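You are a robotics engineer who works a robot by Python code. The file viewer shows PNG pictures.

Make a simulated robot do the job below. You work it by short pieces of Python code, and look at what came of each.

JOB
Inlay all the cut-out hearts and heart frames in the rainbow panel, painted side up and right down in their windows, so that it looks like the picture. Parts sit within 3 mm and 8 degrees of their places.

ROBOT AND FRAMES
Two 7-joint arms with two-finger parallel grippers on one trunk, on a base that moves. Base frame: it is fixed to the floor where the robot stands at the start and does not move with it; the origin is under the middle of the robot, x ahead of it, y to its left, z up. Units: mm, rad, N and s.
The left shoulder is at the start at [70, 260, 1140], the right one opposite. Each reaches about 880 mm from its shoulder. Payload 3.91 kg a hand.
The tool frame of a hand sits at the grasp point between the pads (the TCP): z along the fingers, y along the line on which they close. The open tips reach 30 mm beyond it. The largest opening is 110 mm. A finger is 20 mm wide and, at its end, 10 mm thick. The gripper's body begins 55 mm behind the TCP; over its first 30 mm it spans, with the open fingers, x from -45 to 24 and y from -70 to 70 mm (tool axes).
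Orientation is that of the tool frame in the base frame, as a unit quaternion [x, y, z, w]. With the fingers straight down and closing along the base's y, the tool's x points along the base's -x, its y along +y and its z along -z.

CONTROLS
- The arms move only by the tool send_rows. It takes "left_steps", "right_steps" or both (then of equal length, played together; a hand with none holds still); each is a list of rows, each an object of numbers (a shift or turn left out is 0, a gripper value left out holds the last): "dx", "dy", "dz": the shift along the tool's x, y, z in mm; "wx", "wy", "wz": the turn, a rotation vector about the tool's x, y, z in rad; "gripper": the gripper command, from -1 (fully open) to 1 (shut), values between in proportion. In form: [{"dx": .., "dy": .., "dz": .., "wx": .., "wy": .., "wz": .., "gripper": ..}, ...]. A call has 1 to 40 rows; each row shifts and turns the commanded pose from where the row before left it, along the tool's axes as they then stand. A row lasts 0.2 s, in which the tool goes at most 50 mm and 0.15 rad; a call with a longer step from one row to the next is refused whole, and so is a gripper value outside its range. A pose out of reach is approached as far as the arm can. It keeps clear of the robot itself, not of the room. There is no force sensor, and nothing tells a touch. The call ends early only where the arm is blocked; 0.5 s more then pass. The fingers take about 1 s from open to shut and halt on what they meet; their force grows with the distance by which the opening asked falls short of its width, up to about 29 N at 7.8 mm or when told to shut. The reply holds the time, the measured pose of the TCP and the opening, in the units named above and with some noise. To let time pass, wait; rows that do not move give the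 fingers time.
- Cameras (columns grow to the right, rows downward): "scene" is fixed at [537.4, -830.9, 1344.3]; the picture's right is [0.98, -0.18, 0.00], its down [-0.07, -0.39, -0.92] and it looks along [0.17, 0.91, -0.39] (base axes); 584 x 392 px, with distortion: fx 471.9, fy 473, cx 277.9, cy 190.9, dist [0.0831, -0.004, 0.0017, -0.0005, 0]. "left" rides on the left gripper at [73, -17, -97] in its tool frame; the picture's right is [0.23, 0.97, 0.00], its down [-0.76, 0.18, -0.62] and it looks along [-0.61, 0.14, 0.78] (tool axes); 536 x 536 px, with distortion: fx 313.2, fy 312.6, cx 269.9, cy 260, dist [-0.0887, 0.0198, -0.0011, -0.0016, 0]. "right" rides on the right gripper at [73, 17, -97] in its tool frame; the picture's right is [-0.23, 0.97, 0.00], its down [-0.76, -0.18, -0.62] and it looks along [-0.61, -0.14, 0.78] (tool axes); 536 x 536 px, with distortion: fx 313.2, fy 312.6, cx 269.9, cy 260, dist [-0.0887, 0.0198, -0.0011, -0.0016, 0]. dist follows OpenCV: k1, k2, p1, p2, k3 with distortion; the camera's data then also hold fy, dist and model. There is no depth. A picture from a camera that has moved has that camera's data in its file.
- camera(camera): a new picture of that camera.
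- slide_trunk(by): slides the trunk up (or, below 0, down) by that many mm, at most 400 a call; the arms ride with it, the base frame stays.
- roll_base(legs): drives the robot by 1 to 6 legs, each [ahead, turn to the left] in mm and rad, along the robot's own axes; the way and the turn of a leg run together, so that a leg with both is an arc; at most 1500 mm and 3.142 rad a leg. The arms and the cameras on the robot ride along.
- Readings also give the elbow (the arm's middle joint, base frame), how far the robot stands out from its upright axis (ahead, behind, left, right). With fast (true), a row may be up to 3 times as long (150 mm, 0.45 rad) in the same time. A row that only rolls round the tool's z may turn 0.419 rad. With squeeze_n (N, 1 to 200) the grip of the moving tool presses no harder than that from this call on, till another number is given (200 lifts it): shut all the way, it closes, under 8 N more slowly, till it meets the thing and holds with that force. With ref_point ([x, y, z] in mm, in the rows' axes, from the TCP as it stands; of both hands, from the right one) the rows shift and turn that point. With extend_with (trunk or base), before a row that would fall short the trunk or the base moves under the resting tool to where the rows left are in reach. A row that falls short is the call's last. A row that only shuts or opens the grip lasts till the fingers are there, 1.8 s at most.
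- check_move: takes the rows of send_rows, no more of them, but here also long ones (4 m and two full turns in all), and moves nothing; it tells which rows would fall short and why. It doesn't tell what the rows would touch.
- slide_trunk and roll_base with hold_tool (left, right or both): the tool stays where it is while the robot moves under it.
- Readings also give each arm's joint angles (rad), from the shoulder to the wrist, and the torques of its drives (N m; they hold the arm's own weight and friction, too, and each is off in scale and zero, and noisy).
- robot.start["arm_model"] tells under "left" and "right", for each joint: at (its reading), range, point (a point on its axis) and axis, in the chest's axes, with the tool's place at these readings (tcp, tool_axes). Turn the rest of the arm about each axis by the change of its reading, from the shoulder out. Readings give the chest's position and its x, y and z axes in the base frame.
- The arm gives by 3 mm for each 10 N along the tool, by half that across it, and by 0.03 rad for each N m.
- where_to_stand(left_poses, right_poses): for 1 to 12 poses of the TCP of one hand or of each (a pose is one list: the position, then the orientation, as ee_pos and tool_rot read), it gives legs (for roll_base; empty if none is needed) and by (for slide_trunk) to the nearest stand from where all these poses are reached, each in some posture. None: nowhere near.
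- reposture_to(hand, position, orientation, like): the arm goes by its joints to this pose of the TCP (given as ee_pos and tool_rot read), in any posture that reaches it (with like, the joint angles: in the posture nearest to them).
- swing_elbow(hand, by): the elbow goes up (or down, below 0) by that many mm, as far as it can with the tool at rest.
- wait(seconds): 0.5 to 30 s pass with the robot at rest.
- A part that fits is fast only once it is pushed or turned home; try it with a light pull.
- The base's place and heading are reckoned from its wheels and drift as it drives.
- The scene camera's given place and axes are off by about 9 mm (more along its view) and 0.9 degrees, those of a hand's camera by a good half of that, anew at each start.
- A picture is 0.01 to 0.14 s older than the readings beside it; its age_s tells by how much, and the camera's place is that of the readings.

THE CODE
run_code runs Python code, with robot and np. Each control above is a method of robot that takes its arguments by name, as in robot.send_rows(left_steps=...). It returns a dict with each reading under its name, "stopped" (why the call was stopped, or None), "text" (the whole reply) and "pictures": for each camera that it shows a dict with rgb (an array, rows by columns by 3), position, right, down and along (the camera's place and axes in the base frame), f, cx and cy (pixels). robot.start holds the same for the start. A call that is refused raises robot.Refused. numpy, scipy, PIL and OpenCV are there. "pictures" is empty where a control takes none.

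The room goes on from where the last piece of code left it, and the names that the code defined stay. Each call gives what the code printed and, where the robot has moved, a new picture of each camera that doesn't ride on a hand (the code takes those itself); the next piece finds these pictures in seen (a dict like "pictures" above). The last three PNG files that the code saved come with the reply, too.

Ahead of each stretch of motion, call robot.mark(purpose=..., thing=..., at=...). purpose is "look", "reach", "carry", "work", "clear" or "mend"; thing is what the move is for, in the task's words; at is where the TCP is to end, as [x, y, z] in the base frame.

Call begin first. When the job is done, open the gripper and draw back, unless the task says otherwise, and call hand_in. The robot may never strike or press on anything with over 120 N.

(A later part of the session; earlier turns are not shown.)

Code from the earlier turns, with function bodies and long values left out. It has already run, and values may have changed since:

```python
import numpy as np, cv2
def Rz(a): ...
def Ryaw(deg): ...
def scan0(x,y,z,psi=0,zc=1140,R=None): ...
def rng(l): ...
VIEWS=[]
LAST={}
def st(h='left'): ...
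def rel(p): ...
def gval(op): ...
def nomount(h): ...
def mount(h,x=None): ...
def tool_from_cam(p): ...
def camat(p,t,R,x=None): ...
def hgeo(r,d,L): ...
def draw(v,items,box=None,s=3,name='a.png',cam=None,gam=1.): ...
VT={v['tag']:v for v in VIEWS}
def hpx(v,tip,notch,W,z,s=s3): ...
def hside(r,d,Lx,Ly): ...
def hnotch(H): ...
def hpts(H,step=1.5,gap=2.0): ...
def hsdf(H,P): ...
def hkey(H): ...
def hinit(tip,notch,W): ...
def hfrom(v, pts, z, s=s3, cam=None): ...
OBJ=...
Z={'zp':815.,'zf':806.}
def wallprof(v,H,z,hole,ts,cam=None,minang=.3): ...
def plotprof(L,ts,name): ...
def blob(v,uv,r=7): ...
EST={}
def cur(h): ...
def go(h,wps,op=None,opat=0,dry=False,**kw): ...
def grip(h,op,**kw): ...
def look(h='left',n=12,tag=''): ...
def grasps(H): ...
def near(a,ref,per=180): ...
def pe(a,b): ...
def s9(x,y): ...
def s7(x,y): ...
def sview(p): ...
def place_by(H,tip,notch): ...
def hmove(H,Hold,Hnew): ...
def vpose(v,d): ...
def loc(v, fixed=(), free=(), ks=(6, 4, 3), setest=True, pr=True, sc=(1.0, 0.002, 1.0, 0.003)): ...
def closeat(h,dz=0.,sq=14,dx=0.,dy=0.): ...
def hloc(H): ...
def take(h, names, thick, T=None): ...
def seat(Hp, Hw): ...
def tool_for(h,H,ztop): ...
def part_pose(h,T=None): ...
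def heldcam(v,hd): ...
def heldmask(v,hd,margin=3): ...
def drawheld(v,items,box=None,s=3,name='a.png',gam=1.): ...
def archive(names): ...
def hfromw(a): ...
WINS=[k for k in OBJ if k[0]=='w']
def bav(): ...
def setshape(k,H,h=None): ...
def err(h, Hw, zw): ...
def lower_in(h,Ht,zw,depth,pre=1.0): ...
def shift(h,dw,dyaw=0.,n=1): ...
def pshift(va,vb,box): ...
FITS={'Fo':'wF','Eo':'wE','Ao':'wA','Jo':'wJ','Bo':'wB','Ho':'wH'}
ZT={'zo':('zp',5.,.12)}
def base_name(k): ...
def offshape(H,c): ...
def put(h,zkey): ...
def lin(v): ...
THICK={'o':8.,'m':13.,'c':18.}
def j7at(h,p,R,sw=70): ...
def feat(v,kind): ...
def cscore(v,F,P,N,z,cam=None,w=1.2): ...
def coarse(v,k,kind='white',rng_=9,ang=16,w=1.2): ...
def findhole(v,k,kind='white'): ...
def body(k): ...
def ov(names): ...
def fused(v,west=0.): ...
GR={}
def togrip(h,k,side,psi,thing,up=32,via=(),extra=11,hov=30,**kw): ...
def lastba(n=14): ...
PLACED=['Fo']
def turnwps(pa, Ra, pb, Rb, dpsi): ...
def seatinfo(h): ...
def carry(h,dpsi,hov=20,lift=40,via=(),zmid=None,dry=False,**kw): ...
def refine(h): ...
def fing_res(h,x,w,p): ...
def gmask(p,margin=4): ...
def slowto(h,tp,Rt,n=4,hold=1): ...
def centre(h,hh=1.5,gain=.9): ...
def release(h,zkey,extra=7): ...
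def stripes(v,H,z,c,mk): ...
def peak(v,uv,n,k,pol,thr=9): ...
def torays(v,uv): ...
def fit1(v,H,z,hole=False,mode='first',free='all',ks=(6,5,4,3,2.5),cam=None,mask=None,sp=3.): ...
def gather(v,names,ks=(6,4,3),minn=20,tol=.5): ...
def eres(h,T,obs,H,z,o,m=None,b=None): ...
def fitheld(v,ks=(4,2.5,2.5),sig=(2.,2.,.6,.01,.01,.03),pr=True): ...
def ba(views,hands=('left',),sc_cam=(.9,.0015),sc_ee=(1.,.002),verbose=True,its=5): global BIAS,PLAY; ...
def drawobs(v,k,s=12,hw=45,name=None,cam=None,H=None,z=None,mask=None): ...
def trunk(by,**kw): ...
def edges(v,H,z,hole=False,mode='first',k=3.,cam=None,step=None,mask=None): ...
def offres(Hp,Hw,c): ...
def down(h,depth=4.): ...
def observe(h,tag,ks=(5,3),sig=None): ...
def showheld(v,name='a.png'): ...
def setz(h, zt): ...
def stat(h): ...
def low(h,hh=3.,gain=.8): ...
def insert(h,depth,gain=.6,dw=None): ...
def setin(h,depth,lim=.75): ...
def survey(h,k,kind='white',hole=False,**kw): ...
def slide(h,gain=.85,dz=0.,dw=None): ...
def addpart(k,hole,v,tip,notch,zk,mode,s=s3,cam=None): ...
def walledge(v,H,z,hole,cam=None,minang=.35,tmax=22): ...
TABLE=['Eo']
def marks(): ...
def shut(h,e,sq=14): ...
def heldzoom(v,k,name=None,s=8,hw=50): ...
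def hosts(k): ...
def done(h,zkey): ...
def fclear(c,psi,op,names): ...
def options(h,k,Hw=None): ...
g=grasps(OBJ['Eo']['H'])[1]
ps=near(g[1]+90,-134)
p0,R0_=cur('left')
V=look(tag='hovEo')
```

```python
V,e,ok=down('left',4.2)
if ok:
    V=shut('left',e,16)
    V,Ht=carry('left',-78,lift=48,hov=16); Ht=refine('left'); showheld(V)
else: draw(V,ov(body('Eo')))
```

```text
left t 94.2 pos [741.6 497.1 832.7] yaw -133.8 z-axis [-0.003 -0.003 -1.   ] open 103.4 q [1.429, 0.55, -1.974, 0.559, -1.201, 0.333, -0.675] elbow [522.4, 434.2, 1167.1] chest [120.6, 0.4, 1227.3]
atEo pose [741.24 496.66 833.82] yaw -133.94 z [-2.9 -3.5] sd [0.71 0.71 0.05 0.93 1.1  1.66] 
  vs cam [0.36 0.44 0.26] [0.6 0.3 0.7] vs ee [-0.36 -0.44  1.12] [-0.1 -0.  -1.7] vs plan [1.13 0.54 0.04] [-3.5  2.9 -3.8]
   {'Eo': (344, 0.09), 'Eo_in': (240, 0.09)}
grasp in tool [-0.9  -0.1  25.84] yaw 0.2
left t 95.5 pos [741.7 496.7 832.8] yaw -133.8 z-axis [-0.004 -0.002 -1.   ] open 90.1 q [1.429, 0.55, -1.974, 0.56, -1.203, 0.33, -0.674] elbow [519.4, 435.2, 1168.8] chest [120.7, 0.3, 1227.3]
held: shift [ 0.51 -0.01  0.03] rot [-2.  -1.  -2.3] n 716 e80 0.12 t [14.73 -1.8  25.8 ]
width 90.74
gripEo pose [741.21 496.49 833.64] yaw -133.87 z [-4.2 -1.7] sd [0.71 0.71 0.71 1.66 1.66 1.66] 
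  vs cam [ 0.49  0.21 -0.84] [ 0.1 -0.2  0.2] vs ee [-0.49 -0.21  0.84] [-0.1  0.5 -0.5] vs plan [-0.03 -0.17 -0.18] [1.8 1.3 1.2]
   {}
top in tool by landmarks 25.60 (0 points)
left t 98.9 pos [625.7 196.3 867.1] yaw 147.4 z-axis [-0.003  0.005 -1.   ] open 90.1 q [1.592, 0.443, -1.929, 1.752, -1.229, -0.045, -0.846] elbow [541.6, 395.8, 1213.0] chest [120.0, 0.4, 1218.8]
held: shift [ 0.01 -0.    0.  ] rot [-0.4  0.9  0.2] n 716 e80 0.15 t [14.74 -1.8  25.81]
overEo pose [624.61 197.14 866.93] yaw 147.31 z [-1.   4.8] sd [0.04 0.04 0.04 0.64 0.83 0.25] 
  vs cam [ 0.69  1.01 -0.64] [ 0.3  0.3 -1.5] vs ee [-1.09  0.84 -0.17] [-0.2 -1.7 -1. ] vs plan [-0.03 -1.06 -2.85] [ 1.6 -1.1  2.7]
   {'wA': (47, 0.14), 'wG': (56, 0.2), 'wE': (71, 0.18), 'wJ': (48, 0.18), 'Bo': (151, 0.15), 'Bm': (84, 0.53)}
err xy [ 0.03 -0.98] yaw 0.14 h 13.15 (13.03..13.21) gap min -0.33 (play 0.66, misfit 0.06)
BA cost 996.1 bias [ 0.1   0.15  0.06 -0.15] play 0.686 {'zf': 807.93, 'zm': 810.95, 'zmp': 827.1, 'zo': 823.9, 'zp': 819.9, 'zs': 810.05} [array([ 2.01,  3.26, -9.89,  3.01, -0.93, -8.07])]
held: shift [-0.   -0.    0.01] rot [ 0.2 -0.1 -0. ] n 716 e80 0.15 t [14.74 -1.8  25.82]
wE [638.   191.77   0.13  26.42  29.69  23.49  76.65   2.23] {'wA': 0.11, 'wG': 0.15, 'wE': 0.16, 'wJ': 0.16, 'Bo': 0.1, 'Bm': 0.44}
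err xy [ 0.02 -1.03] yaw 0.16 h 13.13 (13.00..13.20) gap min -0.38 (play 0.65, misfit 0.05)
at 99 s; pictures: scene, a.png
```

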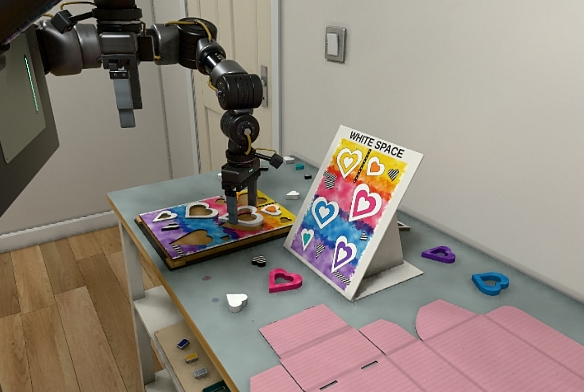

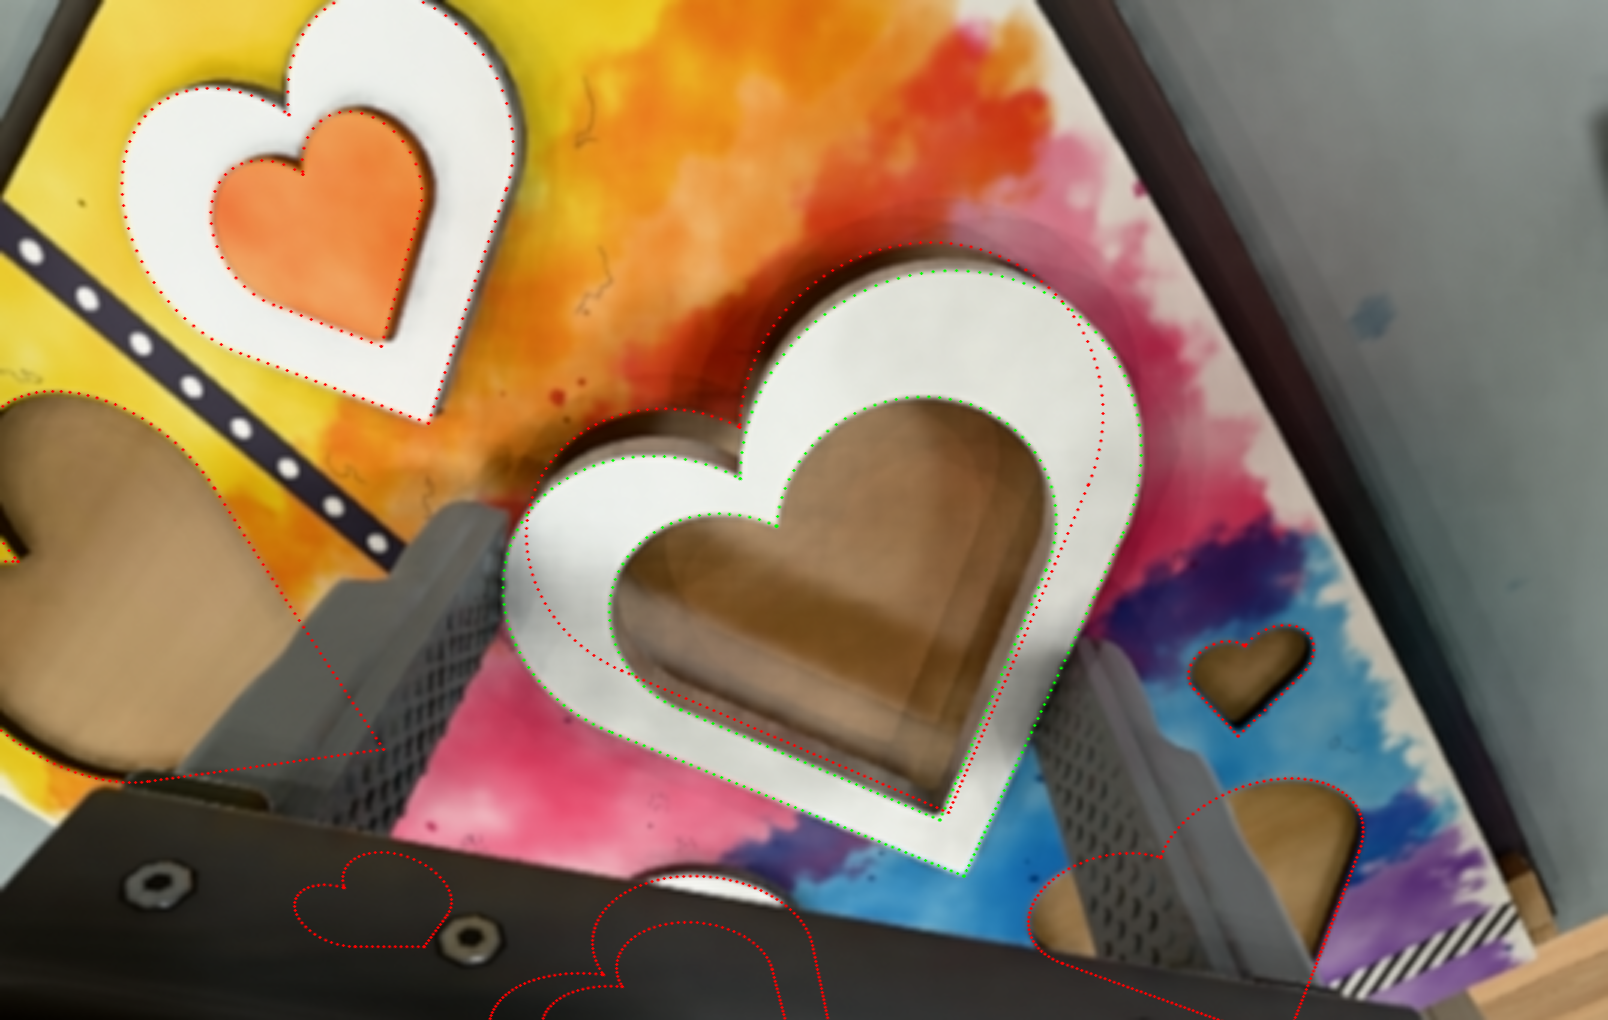

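```python
def marks():
    filled={FITS[k] for k in PLACED}; cur_={G['k'] for G in GR.values()}
    return [k for k in WINS if k not in filled]+[n for k in PLACED for n in body(k) if n not in filled and (n[1]=='o' or n.endswith('_in'))]+[n for k in TABLE if k not in cur_ and k not in PLACED for n in body(k)]
for v in VIEWS: v['obs'].pop('Bm',None)
def finish(h,depth,zkey,lim=.6):
    v,ok=setin(h,depth,lim)
    if not ok and v['tag'].startswith('in'): print('NOT IN')
    if ok: v=release(h,zkey)
    showheld(v); return v,ok
V,ok=finish('left',2.8,'zo')
```

```text
held: shift [-0.01  0.01  0.02] rot [ 0.2 -0.3 -0.1] n 716 e80 0.15 t [14.74 -1.8  25.84]
lowEo pose [625.4  199.13 856.87] yaw 147.40 z [0.1 4.5] sd [0.05 0.04 0.04 0.73 0.95 0.27] 
  vs cam [-0.   -0.64 -1.01] [-0.5  0.4 -1.6] vs ee [-0.1   1.63 -0.93] [ 0.1 -0.9  0.5] vs plan [0.75 1.22 0.09] [ 0.4 -2.5  3.2]
   {'wA': (39, 0.13), 'wG': (59, 0.14), 'wJ': (41, 0.13), 'Bo': (160, 0.09)}
err xy [0.84 1.07] yaw 0.22 h 3.10 (2.90..3.19) gap min -0.79 (play 0.65, misfit 0.05)
held: shift [0. 0. 0.] rot [ 0.1 -0.1  0.1] n 716 e80 0.15 t [14.74 -1.79 25.85]
cenEo pose [624.45 198.39 856.45] yaw 146.88 z [0.4 4.5] sd [0.05 0.04 0.04 0.72 0.94 0.27] 
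  vs cam [0.84 0.14 0.68] [-0.4  0.5  0.5] vs ee [ 0.15  1.19 -0.55] [ 0.1 -1.2  2.2] vs plan [-0.48 -0.1   1.05] [ 0.9 -2.9 -5.2]
   {'wA': (38, 0.12), 'wG': (59, 0.15), 'wJ': (44, 0.12), 'Bo': (159, 0.11)}
err xy [-0.16  0.21] yaw -0.30 h 2.68 (2.46..2.77) gap min 0.13 (play 0.65, misfit 0.05)
held: shift [-0.02 -0.   -0.13] rot [-0.4  7.2  0.4] n 716 e80 0.15 t [14.72 -1.8  25.71]
inEo pose [624.49 197.61 850.9 ] yaw 146.99 z [0.  4.7] sd [0.04 0.04 0.04 0.73 0.95 0.27] 
  vs cam [ 0.07 -0.81  0.63] [ 0.1  0.6 -0.3] vs ee [-0.31  2.11 -0.1 ] [-1.6 -0.2  1.7] vs plan [-0.05 -0.66 -0.07] [ 0.2  0.4 -1.7]
   {'wA': (34, 0.14), 'wG': (57, 0.17), 'wJ': (40, 0.17), 'Bo': (165, 0.1)}
err xy [-0.08 -0.57] yaw -0.21 h -2.74 (-3.34..-2.38) gap min 0.03 (play 0.65, misfit 0.05)
left t 102.8 pos [624.9 195.3 850.8] yaw 146.9 z-axis [-0.     0.006 -1.   ] open 96.9 q [1.56, 0.44, -1.941, 1.728, -1.208, -0.07, -0.873] elbow [543.7, 398.1, 1205.2] chest [120.0, 0.5, 1218.8]
held: shift [-0.19 -0.17 -0.23] rot [-3.  -8.7 -1.4] n 758 e80 0.15 t [14.53 -1.96 26.74]
relEo pose [624.66 197.4  850.69] yaw 146.98 z [-0.   4.8] sd [0.04 0.04 0.04 0.75 0.98 0.3 ] 
  vs cam [ 0.14 -0.85  0.61] [ 0.   0.6 -0.3] vs ee [-0.24  2.1  -0.11] [-1.5 -0.2  1.5] vs plan [ 0.17 -0.2  -0.21] [ 0.1  0.  -0.2]
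   {'wA': (31, 0.14), 'wG': (41, 0.16), 'wJ': (35, 0.17), 'Bo': (166, 0.11)}
err xy [-0.05 -0.51] yaw -0.14 h -3.97 (-4.01..-3.93) gap min 0.10 (play 0.65, misfit 0.05)
top over expected 0.02
at 103 s; pictures: scene, a.png
```

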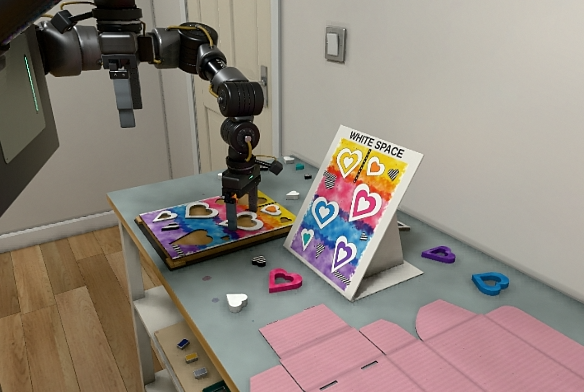

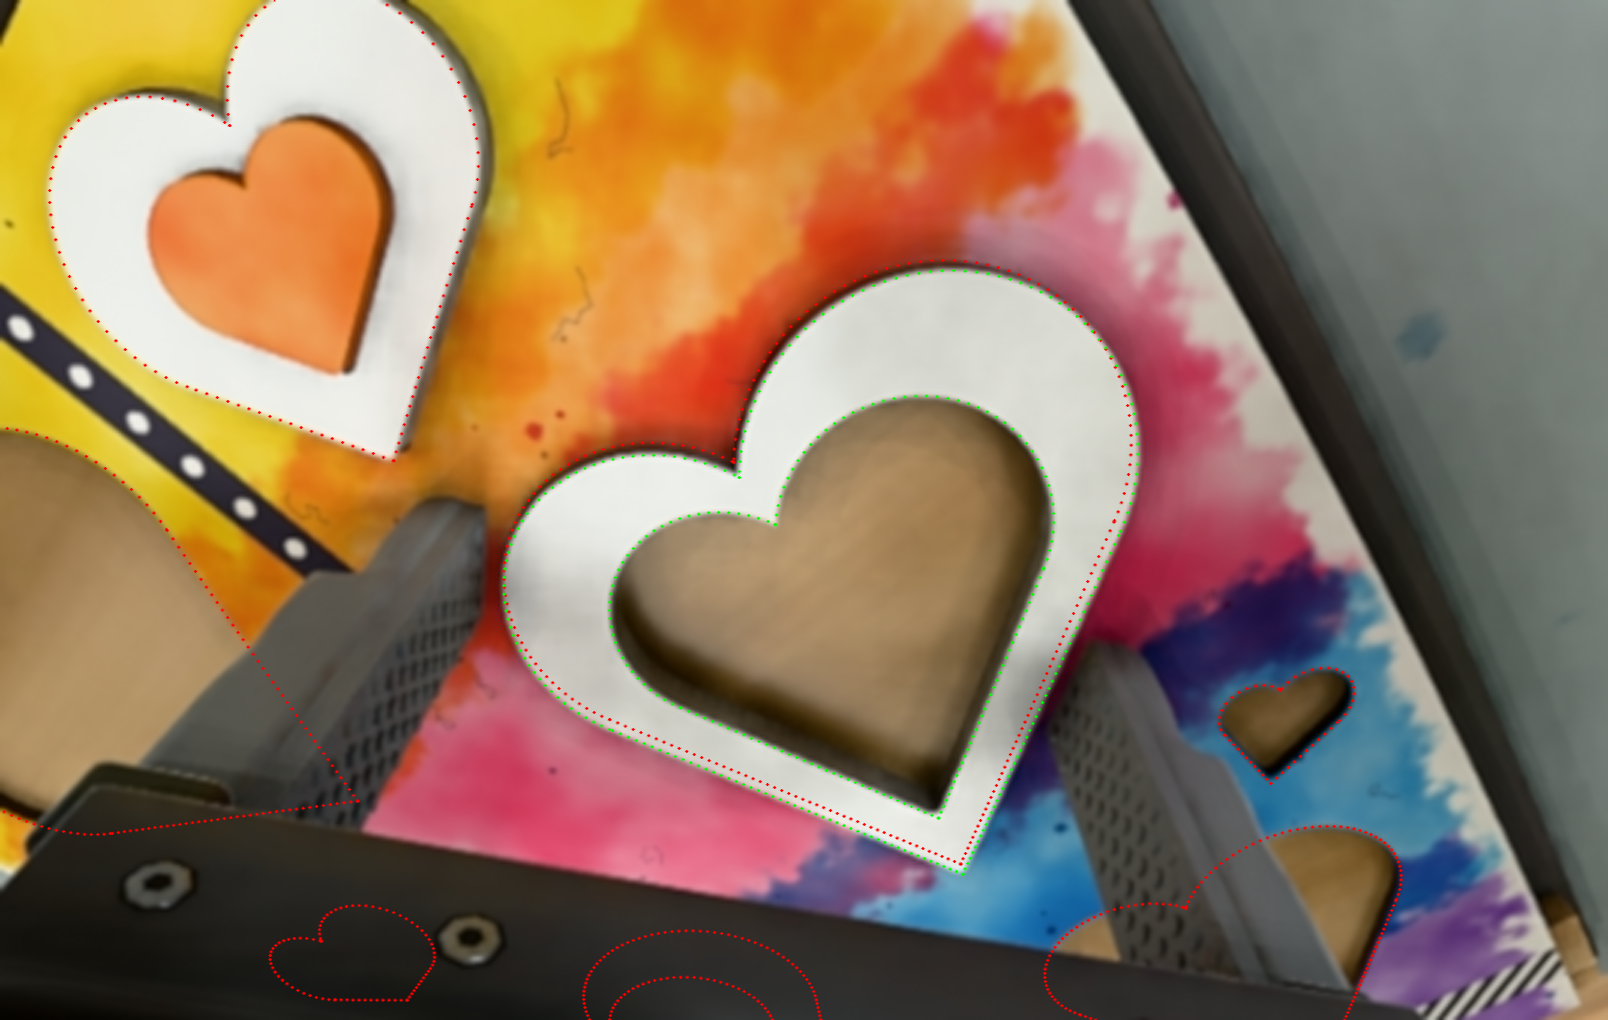

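```python
done('left','zo'); TABLE=[]
v=VT['hovBo']; addpart('Em','Eo_in',v,(128,497),(156,752),'zm','first')
OBJ['Em']['H']=fit1(v,OBJ['Em']['H'],Z['zm'],free='pose')[0]; findhole(v,'Em','sat'); print(OBJ['Em']['H'].round(2))
Z['zc']=Z['zf']+6; ZT['zc']=('zf',6.,3.)
def addfree(k,v,pts,zk,mode):
    OBJ[k]=dict(H=fit1(v,hfrom(v,pts,Z[zk]),Z[zk],mode=mode,ks=(3,3,2.5))[0],z=zk,hole=False,mode=mode); print(k,OBJ[k]['H'].round(2))
addfree('1c',v,[(426,219),(188,153),(143,55),(280,25),(163,200),(245,297)],'zc','white')
addfree('2c',VT['overBm'],[(218,595),(45,512),(28,480),(65,447),(25,540),(70,584)],'zc','white')
addfree('3c',VT['rolled'],[(1020,387),(1094,368),(1072,329),(1095,348),(1101,395),(1078,416)],'zc','white')
addfree('4c',VT['trunk'],[(1038,684),(1050,720),(1077,702),(1065,686),(1017,715),(1030,728)],'zc','white')
for t in('look1','rolled','trunk','start','hovBm','atBm','mid','overBm','lowBm','hovBo','atBo','hovEo'): gather(VT[t],['1c','2c','3c','4c'],ks=(4,3),minn=14); print(t,[k for k in VT[t]['obs'] if k[1]=='c'])
E_=EST['left']; lastba(); EST['left']=VT['relEo']['cam']['T']
for k in('1c','2c','3c','4c','Em_in'): print(k,OBJ[k]['H'].round(2))
print(walledge(VT['overBm'],OBJ['2c']['H'],Z['zc'],False),walledge(VT['hovBm'],OBJ['3c']['H'],Z['zc'],False,minang=.15))
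draw(v,ov(['Em','Em_in','1c'])); _=draw(VT['trunk'],ov(['2c','3c','4c']),name='b.png'); options('left','Em')
```

```text
hole 57.0 0.56 [679.8  -48.03   0.8   10.92  12.15   9.37  31.12   1.1 ] 0.06 81
[683.26 -43.4    0.79  18.02  20.34  16.41  52.68   1.53]
1c [ 584.27 -108.91   -0.77   10.33   11.77    9.34   30.28    0.48]
2c [785.33 357.     0.3    7.65   9.12   7.19  29.94  -2.95]
3c [595.83 543.67   2.22  10.56   9.18   8.3   23.88  -0.01]
4c [823.59 647.8    0.68  12.28  11.43   8.73  21.92  -3.44]
look1 ['2c', '4c']
rolled ['2c', '3c', '4c']
trunk ['2c', '3c', '4c']
start ['2c', '3c']
hovBm ['2c', '3c']
atBm ['3c']
mid ['2c']
overBm ['2c']
lowBm ['2c']
hovBo ['1c']
atBo ['1c']
hovEo ['3c']
BA cost 1057.1 bias [ 0.09  0.15  0.06 -0.14] play 0.699 {'zc': 813.85, 'zf': 807.95, 'zm': 811.07, 'zo': 823.88, 'zp': 819.87, 'zs': 810.04} [array([ 2.  ,  3.27, -9.89,  3.06, -0.9 , -7.95])]
1c [ 584.36 -108.91   -0.77   10.29   11.72    9.36   30.22    0.53]
2c [785.42 357.01   0.31   7.65   8.99   7.15  29.87  -2.63]
3c [596.07 543.55   2.21  10.39   8.97   8.24  23.41   0.01]
4c [823.72 647.95   0.68  11.81  10.92   9.03  22.43  -4.19]
Em_in [679.8  -48.03   0.8   10.92  12.15   9.37  31.12   1.1 ]
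[(0.1, 44.2)] None
 side 0 width 65.3 foot 33/52 at [683. -53.] psi -99 -> -137  j7 -0.87 -> 0.99 -> 0.48 [(34.5, 'Fo'), (62.7, 'Bo')]
 side 0 width 65.3 foot 33/52 at [683. -53.] psi 81 -> 43  j7 -0.87 -> -2.15 -> -2.66 [(34.5, 'Fo'), (62.7, 'Bo')]
 side 1 width 63.4 foot 31/52 at [673. -46.] psi 5 -> -33  j7 -0.87 -> 2.89 -> 2.3 [(20.5, 'Bo'), (29.5, 'Bm')]
 side 1 width 63.4 foot 31/52 at [673. -46.] psi -175 -> 147  j7 -0.87 -> -0.25 -> -0.84 [(20.5, 'Bo'), (29.5, 'Bm')]
at 103 s; pictures: a.png, b.png
```

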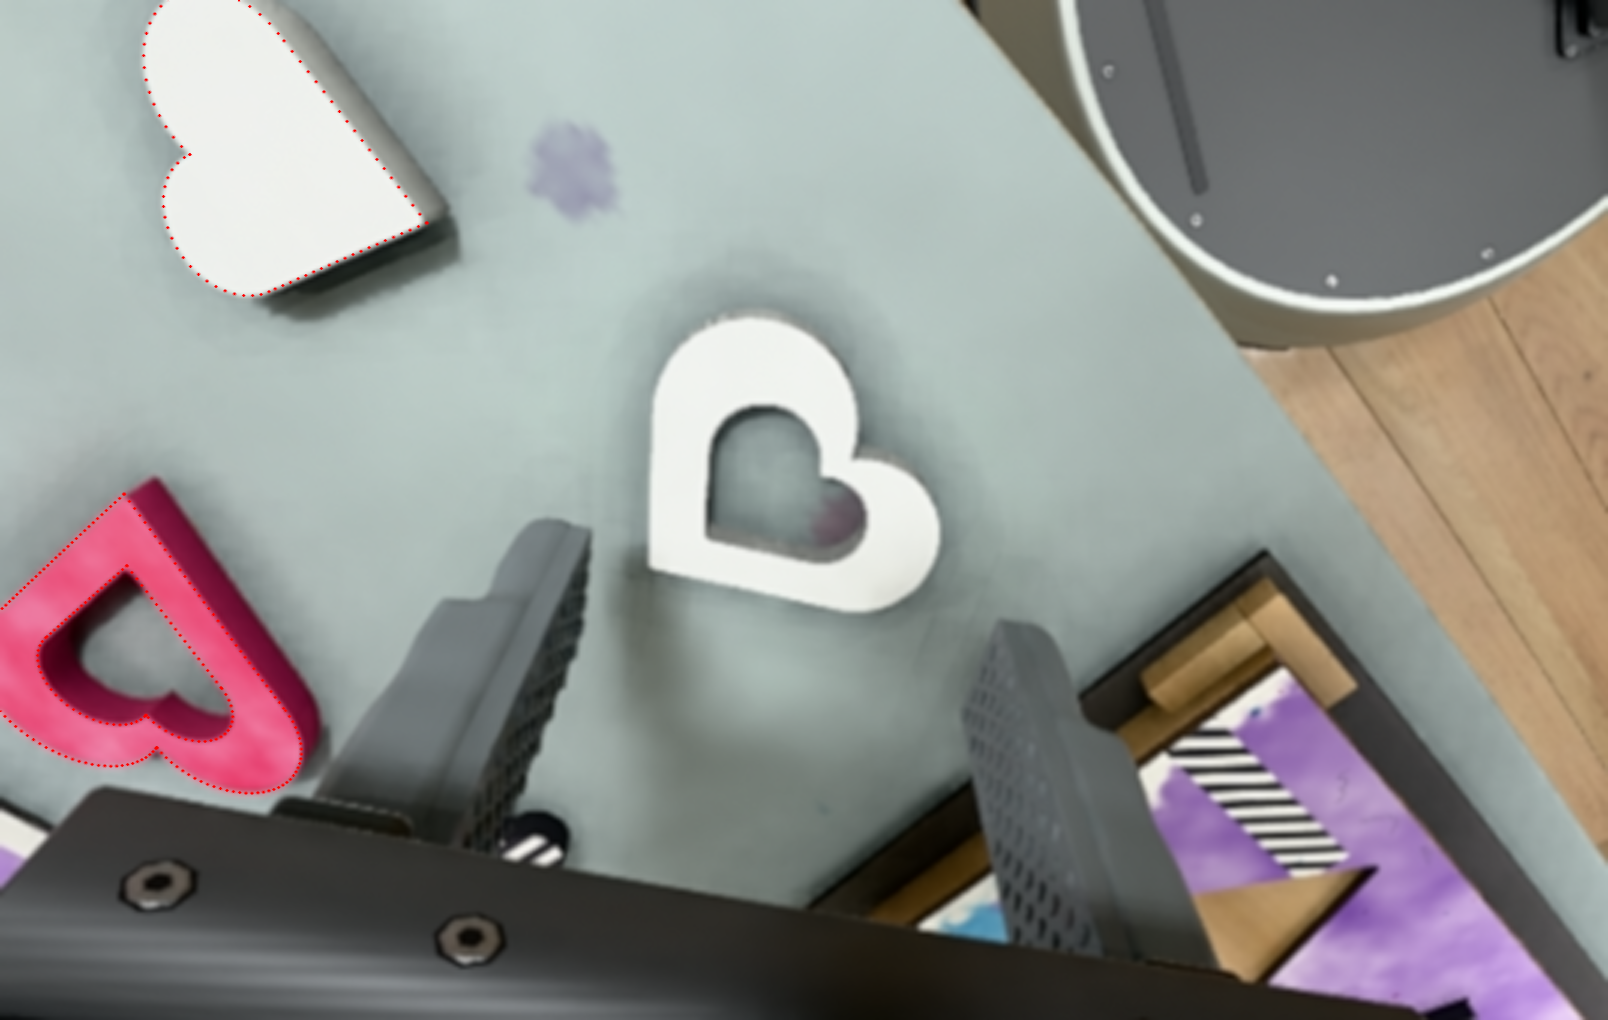

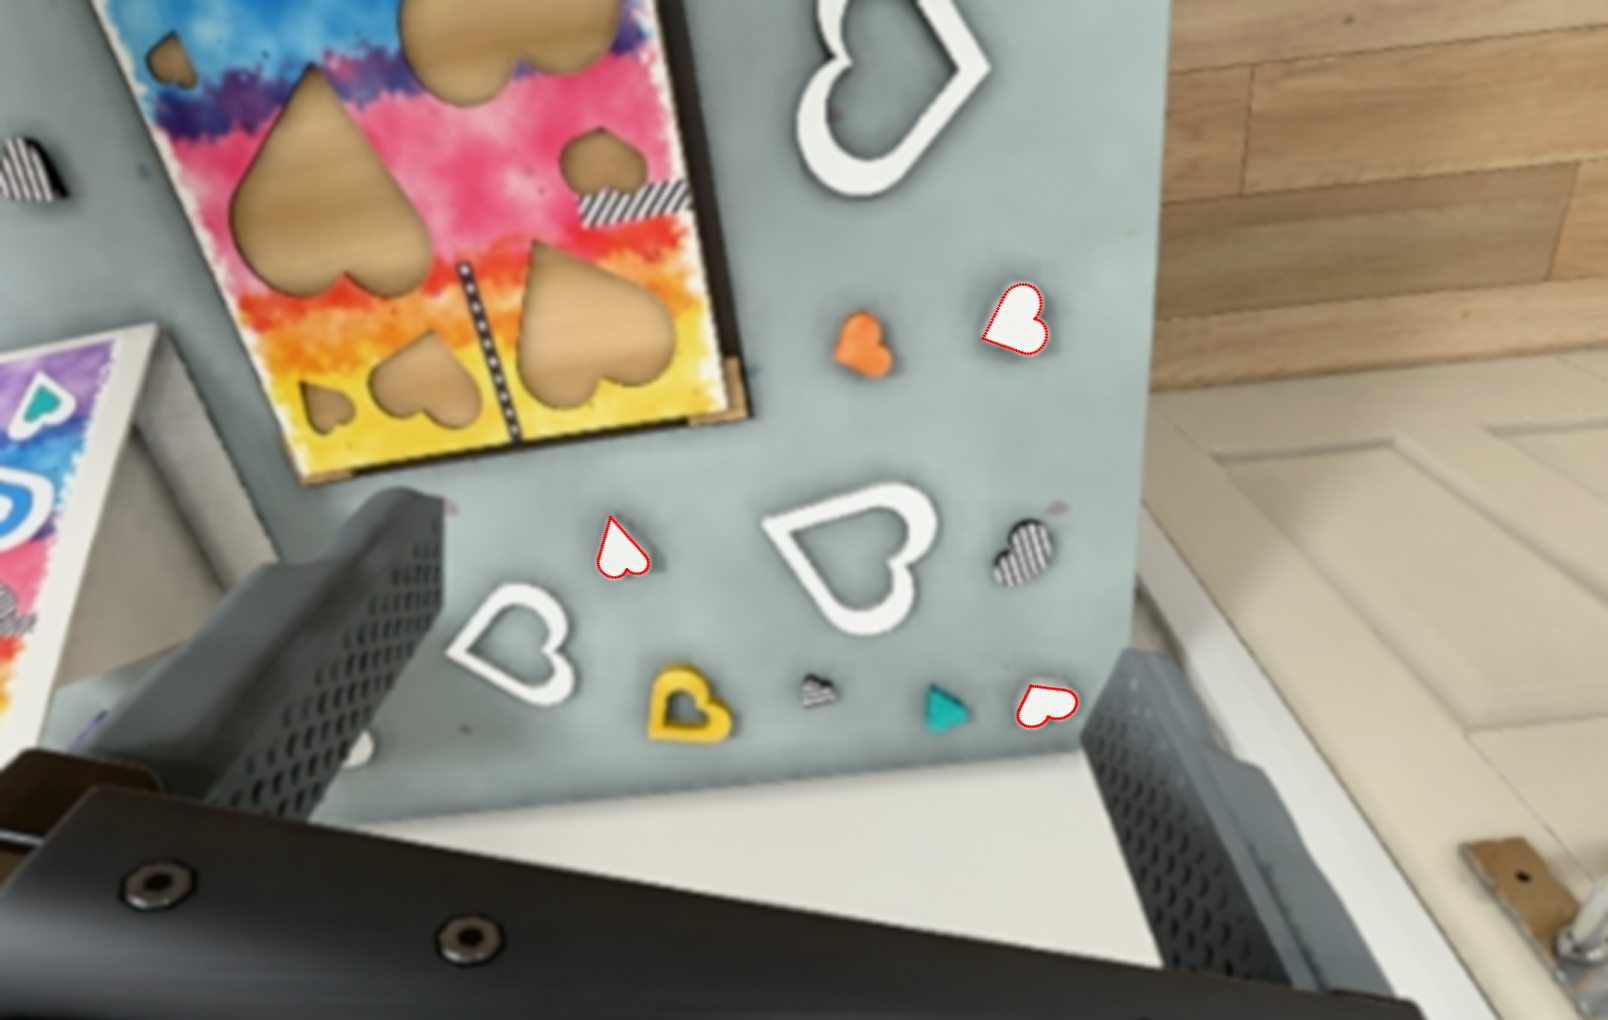

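```python
for a_,b_ in(('1c','Ec'),('2c','Jc'),('3c','Ac'),('4c','Fc')):
    OBJ[b_]=OBJ.pop(a_); FITS[b_]=b_[0]+'m_in'
    for v in VIEWS:
        if a_ in v['obs']: v['obs'][b_]=v['obs'].pop(a_)
THICK['c']=14.; ZT['zc']=('zf',6.,.15); Z['zcp']=Z['zo']+6; ZT['zcp']=('zo',6.,.15)
TABLE=['Ec','Jc','Ac']
for t in('hovBo','atBo'): gather(VT[t],body('Em'),ks=(4,3))
V=togrip('left','Em',1,-175,'pink heart frame',up=28,hov=28)
survey('left','Em','sat',rng_=5,ang=6)
```

```text
left t 105.2 pos [673.7 -47.3 870.6] yaw -174.5 z-axis [-0.004  0.002 -1.   ] open 74.1 q [1.545, -0.246, -1.957, 0.967, -1.241, 0.195, -0.23] elbow [547.6, 141.2, 1204.9] chest [120.0, -1.8, 1224.6]
coarse Em 60.0 [1. 0. 0.]
Em fit [684.3  -44.12   0.8   18.21  20.51  16.52  53.09   1.68] 0.12 198 | expected [18.02 20.34 16.41 52.68  1.53]
BA cost 1084.8 bias [ 0.09  0.15  0.05 -0.16] play 0.671 {'zc': 813.9, 'zf': 807.94, 'zm': 811.01, 'zo': 823.88, 'zp': 819.88, 'zs': 810.02} [array([ 2.01,  3.27, -9.88,  3.07, -0.97, -7.92])]
['Em', 'Em_in'] [683.85 -43.54   0.8   18.06  20.39  16.44  52.8    1.57] dx [-0.75  0.11 -1.22]
at 105 s; pictures: scene, a.png
```

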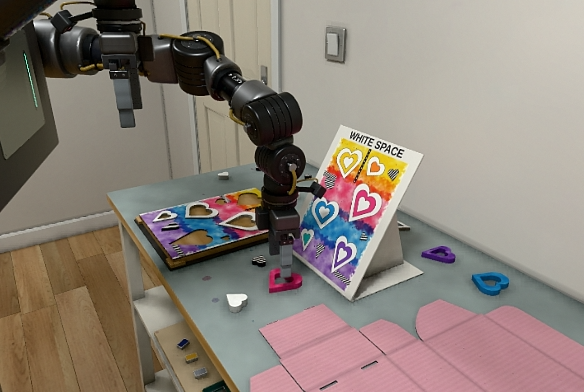

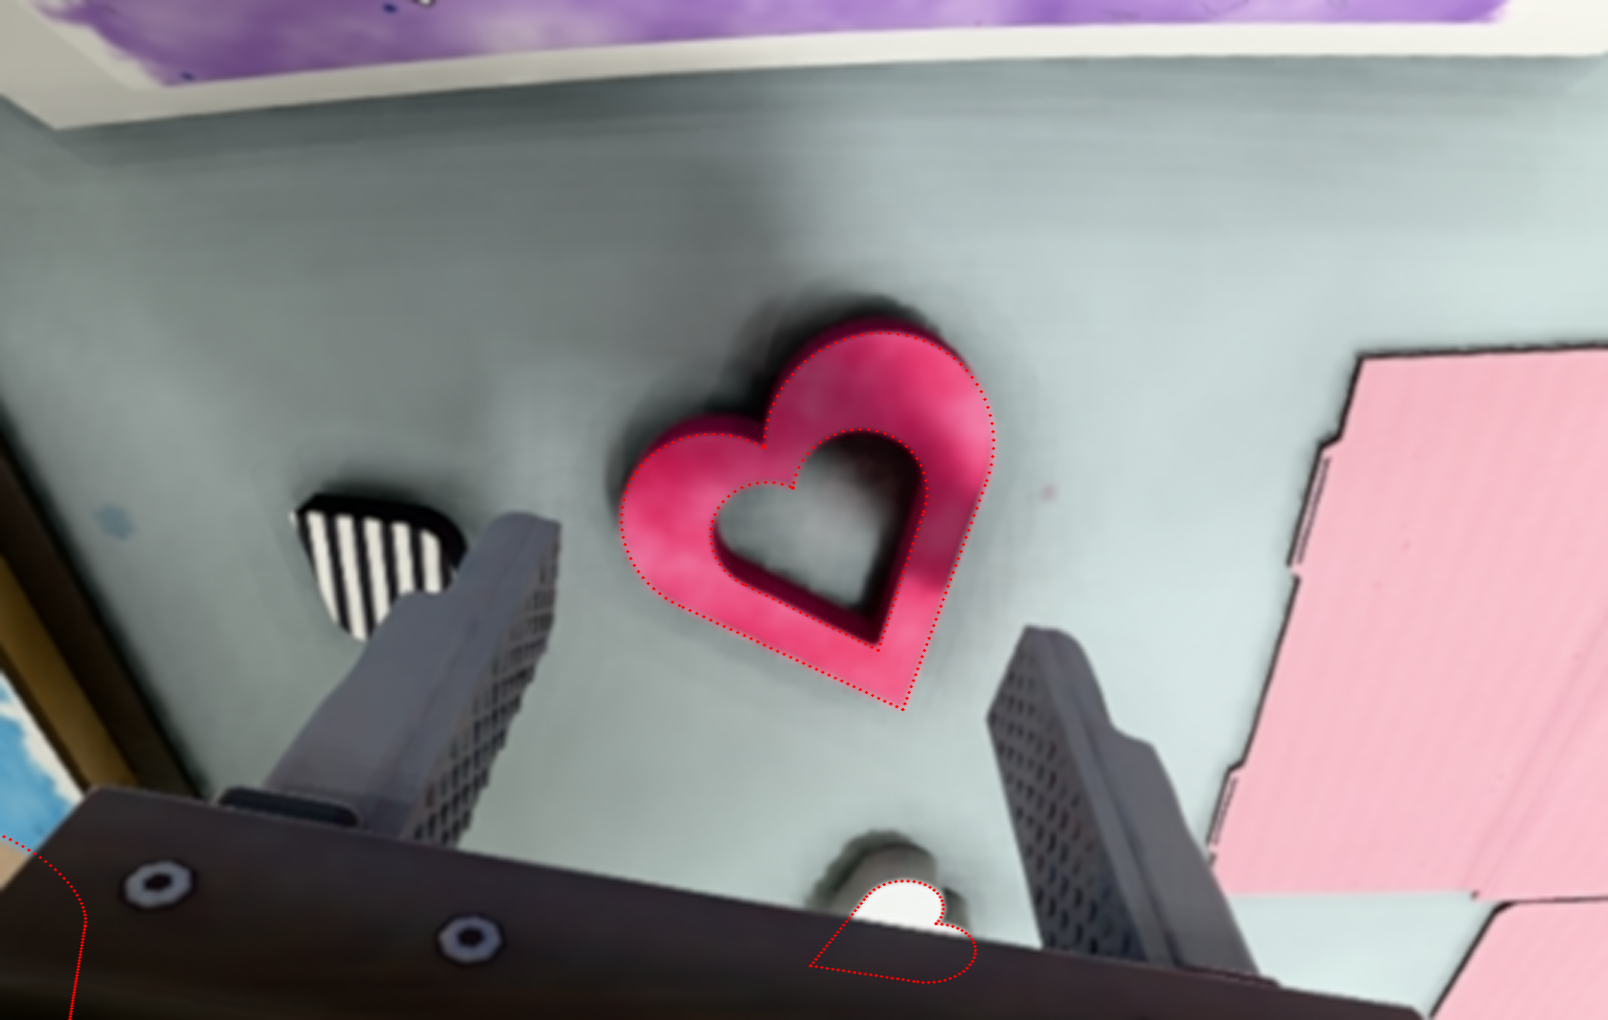

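```python
def pick(h,depth,sq,dpsi,hov=14,lift=45,ref=True,**kw):
    v,e,ok=down(h,depth)
    if not ok: print('NOT AT GRASP'); draw(v,ov(body(GR[h]['k']))); return v,False
    v=shut(h,e,sq); w=GR[h]['w']
    if abs(LAST[h+'_opening']-w+.5)>1.5: print('ODD OPENING'); showheld(v); return v,False
    v,Ht=carry(h,dpsi,lift=lift,hov=hov,**kw)
    if ref: refine(h)
    showheld(v); return v,True
V,ok=pick('left',5.,14,-38)
```

```text
left t 106.6 pos [674.6 -44.7 833.7] yaw -174.6 z-axis [ 0.002  0.    -1.   ] open 74.1 q [1.482, -0.258, -1.997, 0.911, -1.194, 0.169, -0.258] elbow [544.7, 139.0, 1179.7] chest [120.0, -2.1, 1224.5]
atEm pose [674.21 -44.23 835.01] yaw -174.57 z [ 3.1 -0.3] sd [0.71 0.71 0.08 1.37 1.4  1.66] 
  vs cam [ 0.39 -0.47 -0.07] [ 0.4  0.1 -0.3] vs ee [-0.39  0.47  1.31] [-0.4 -1.1  0.7] vs plan [ 0.83  1.45 -1.  ] [-0.3 -3.1  2.2]
   {'Em': (215, 0.11), 'Em_in': (137, 0.12)}
grasp in tool [-0.3   1.27 24.  ] yaw -0.2
left t 107.8 pos [674.1 -44.6 835.6] yaw -174.6 z-axis [ 0.002  0.    -1.   ] open 62.8 q [1.482, -0.258, -1.997, 0.911, -1.196, 0.169, -0.258] elbow [544.5, 136.2, 1183.8] chest [119.9, -2.0, 1224.5]
held: shift [ 0.36 -1.36  0.8 ] rot [-0.1 -0.8 -3.5] n 426 e80 0.14 t [10.68 -1.23 24.84]
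width 63.53
gripEm pose [674.02 -44.62 835.74] yaw -174.57 z [ 3.  -1.1] sd [0.71 0.71 0.71 1.66 1.66 1.66] 
  vs cam [ 0.08  0.02 -0.14] [ 0.5  0.5 -0.3] vs ee [-0.08 -0.02  0.14] [-1.2 -1.   0.7] vs plan [-0.19 -0.39  0.73] [-0.7  0.1 -0. ]
   {}
top in tool by landmarks 24.76 (0 points)
left t 110.3 pos [624.9 194.9 875. ] yaw 147.0 z-axis [ 0.003 -0.005 -1.   ] open 62.8 q [1.67, 0.421, -2.059, 1.775, -1.108, 0.002, -0.819] elbow [545.0, 393.4, 1244.2] chest [120.1, -1.8, 1224.4]
held: shift [ 0.05  0.   -0.03] rot [ 0.6 -0.3  0.6] n 440 e80 0.15 t [10.73 -1.22 24.8 ]
overEm pose [624.4  196.13 875.78] yaw 146.98 z [ 0.1 -4.7] sd [0.04 0.03 0.04 0.44 0.58 0.22] 
  vs cam [ 0.05 -1.33  0.1 ] [ 0.5 -0.3 -0.5] vs ee [-0.5   1.23  0.78] [ 0.3  2.6 -0.4] vs plan [1.92 1.57 2.11] [-2.2  2.9 -4.4]
   {'wA': (103, 0.13), 'wG': (55, 0.14), 'wJ': (68, 0.15), 'Fo': (22, 0.18), 'Bo': (148, 0.09), 'Eo': (151, 0.1), 'Eo_in': (45, 0.25)}
err xy [1.84 1.42] yaw -0.29 h 16.13 (16.05..16.28) gap min -1.73 (play 0.66, misfit 0.01)
BA cost 1129.6 bias [ 0.09  0.15  0.04 -0.16] play 0.667 {'zc': 813.87, 'zf': 807.91, 'zm': 810.96, 'zo': 823.86, 'zp': 819.85, 'zs': 809.99} [array([ 2.01,  3.26, -9.87,  3.07, -1.  , -7.97])]
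held: shift [-0.01  0.01  0.02] rot [ 0.   0.2 -0.2] n 440 e80 0.14 t [10.72 -1.21 24.82]
Eo_in [632.24 189.73   0.13  18.74  21.04  16.43  53.89   1.62] {'wA': 0.13, 'wG': 0.13, 'wJ': 0.15, 'Fo': 0.14, 'Bo': 0.09, 'Eo': 0.1, 'Eo_in': 0.22}
err xy [1.81 1.44] yaw -0.28 h 16.11 (16.04..16.25) gap min -1.72 (play 0.66, misfit 0.01)
at 110 s; pictures: scene, a.png
```

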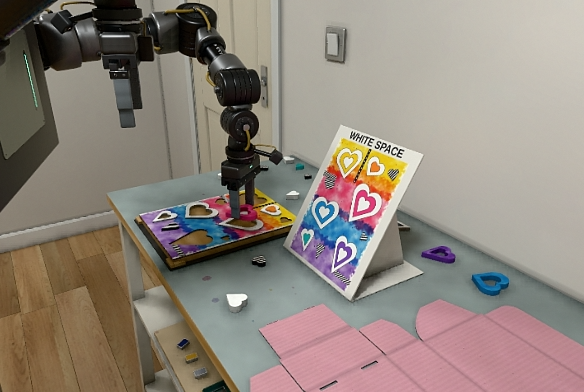

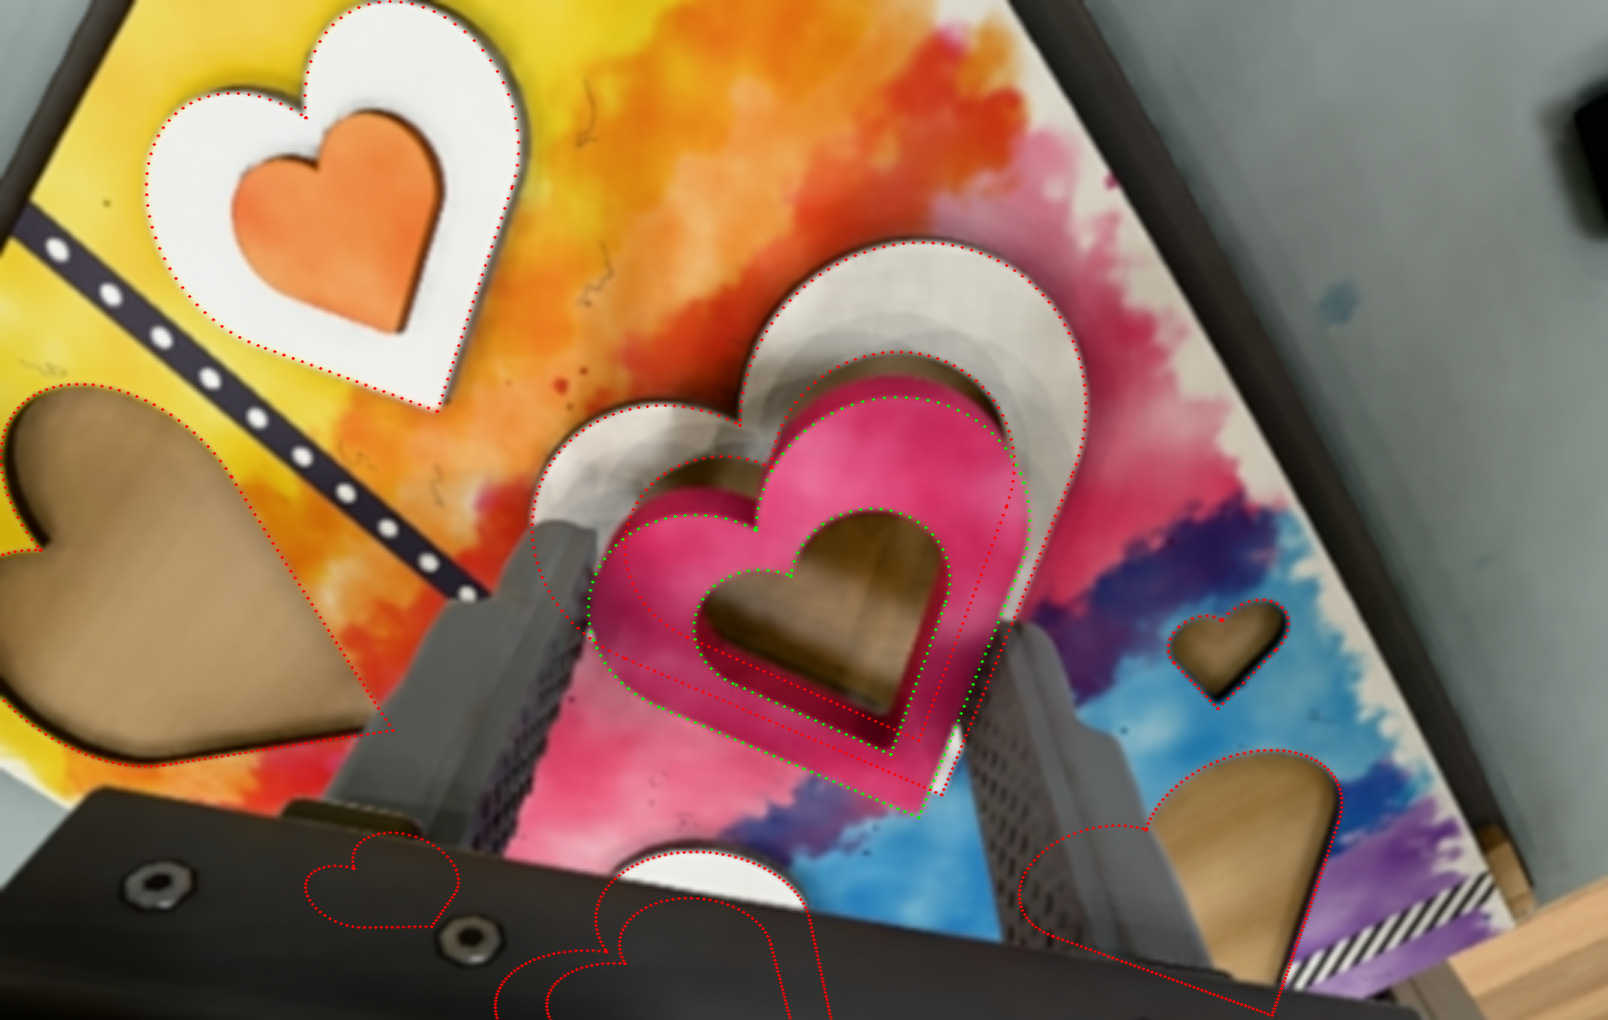

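```python
def setin(h,depth,lim=.6):
    v,Ht=low(h,3.,.55); s=stat(h)
    if s['over']>lim:
        v,Ht=centre(h,1.6,.6); s=stat(h)
        if s['over']>lim+.15: print('not centred'); return v,False
    v,Ht=insert(h,depth,.5); s=stat(h); return v,s['hmax']<-.9
V,ok=finish('left',5.0,'zmp')
```

```text
held: shift [-0.02  0.    0.03] rot [-0.3  0.2 -0.2] n 440 e80 0.13 t [10.71 -1.21 24.85]
lowEm pose [622.82 194.05 860.84] yaw 147.02 z [-0.5 -4.8] sd [0.03 0.03 0.03 0.56 0.6  0.23] 
  vs cam [-0.46  0.22 -0.33] [1.1 1.6 0.7] vs ee [-0.48  1.25 -0.36] [0.1 3.2 0.3] vs plan [-0.53 -1.23 -1.8 ] [-1.   2.2 -2.1]
   {'wA': (54, 0.15), 'wG': (59, 0.15), 'wJ': (64, 0.12), 'Bo': (155, 0.08), 'Eo': (213, 0.1)}
err xy [ 0.18 -0.64] yaw -0.24 h 1.14 (1.04..1.33) gap min 0.01 (play 0.66, misfit 0.01)
held: shift [-0. -0. -0.] rot [-0.2  0.1  0. ] n 440 e80 0.13 t [10.71 -1.21 24.85]
cenEm pose [622.03 193.8  860.67] yaw 147.54 z [1.  3.9] sd [0.03 0.03 0.03 0.54 0.61 0.23] 
  vs cam [ 0.37 -0.75 -0.07] [-0.5  1.5 -0.1] vs ee [-0.57  0.6  -0.33] [0.1 0.1 1. ] vs plan [-0.6  -0.57 -0.61] [6.6 1.8 4.8]
   {'wA': (62, 0.14), 'wG': (59, 0.15), 'wJ': (62, 0.12), 'Bo': (151, 0.09), 'Eo': (187, 0.11)}
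err xy [-0.51 -0.49] yaw 0.27 h 0.95 (0.71..1.17) gap min -0.22 (play 0.66, misfit 0.01)
not centred
at 113 s; pictures: scene, a.png
```

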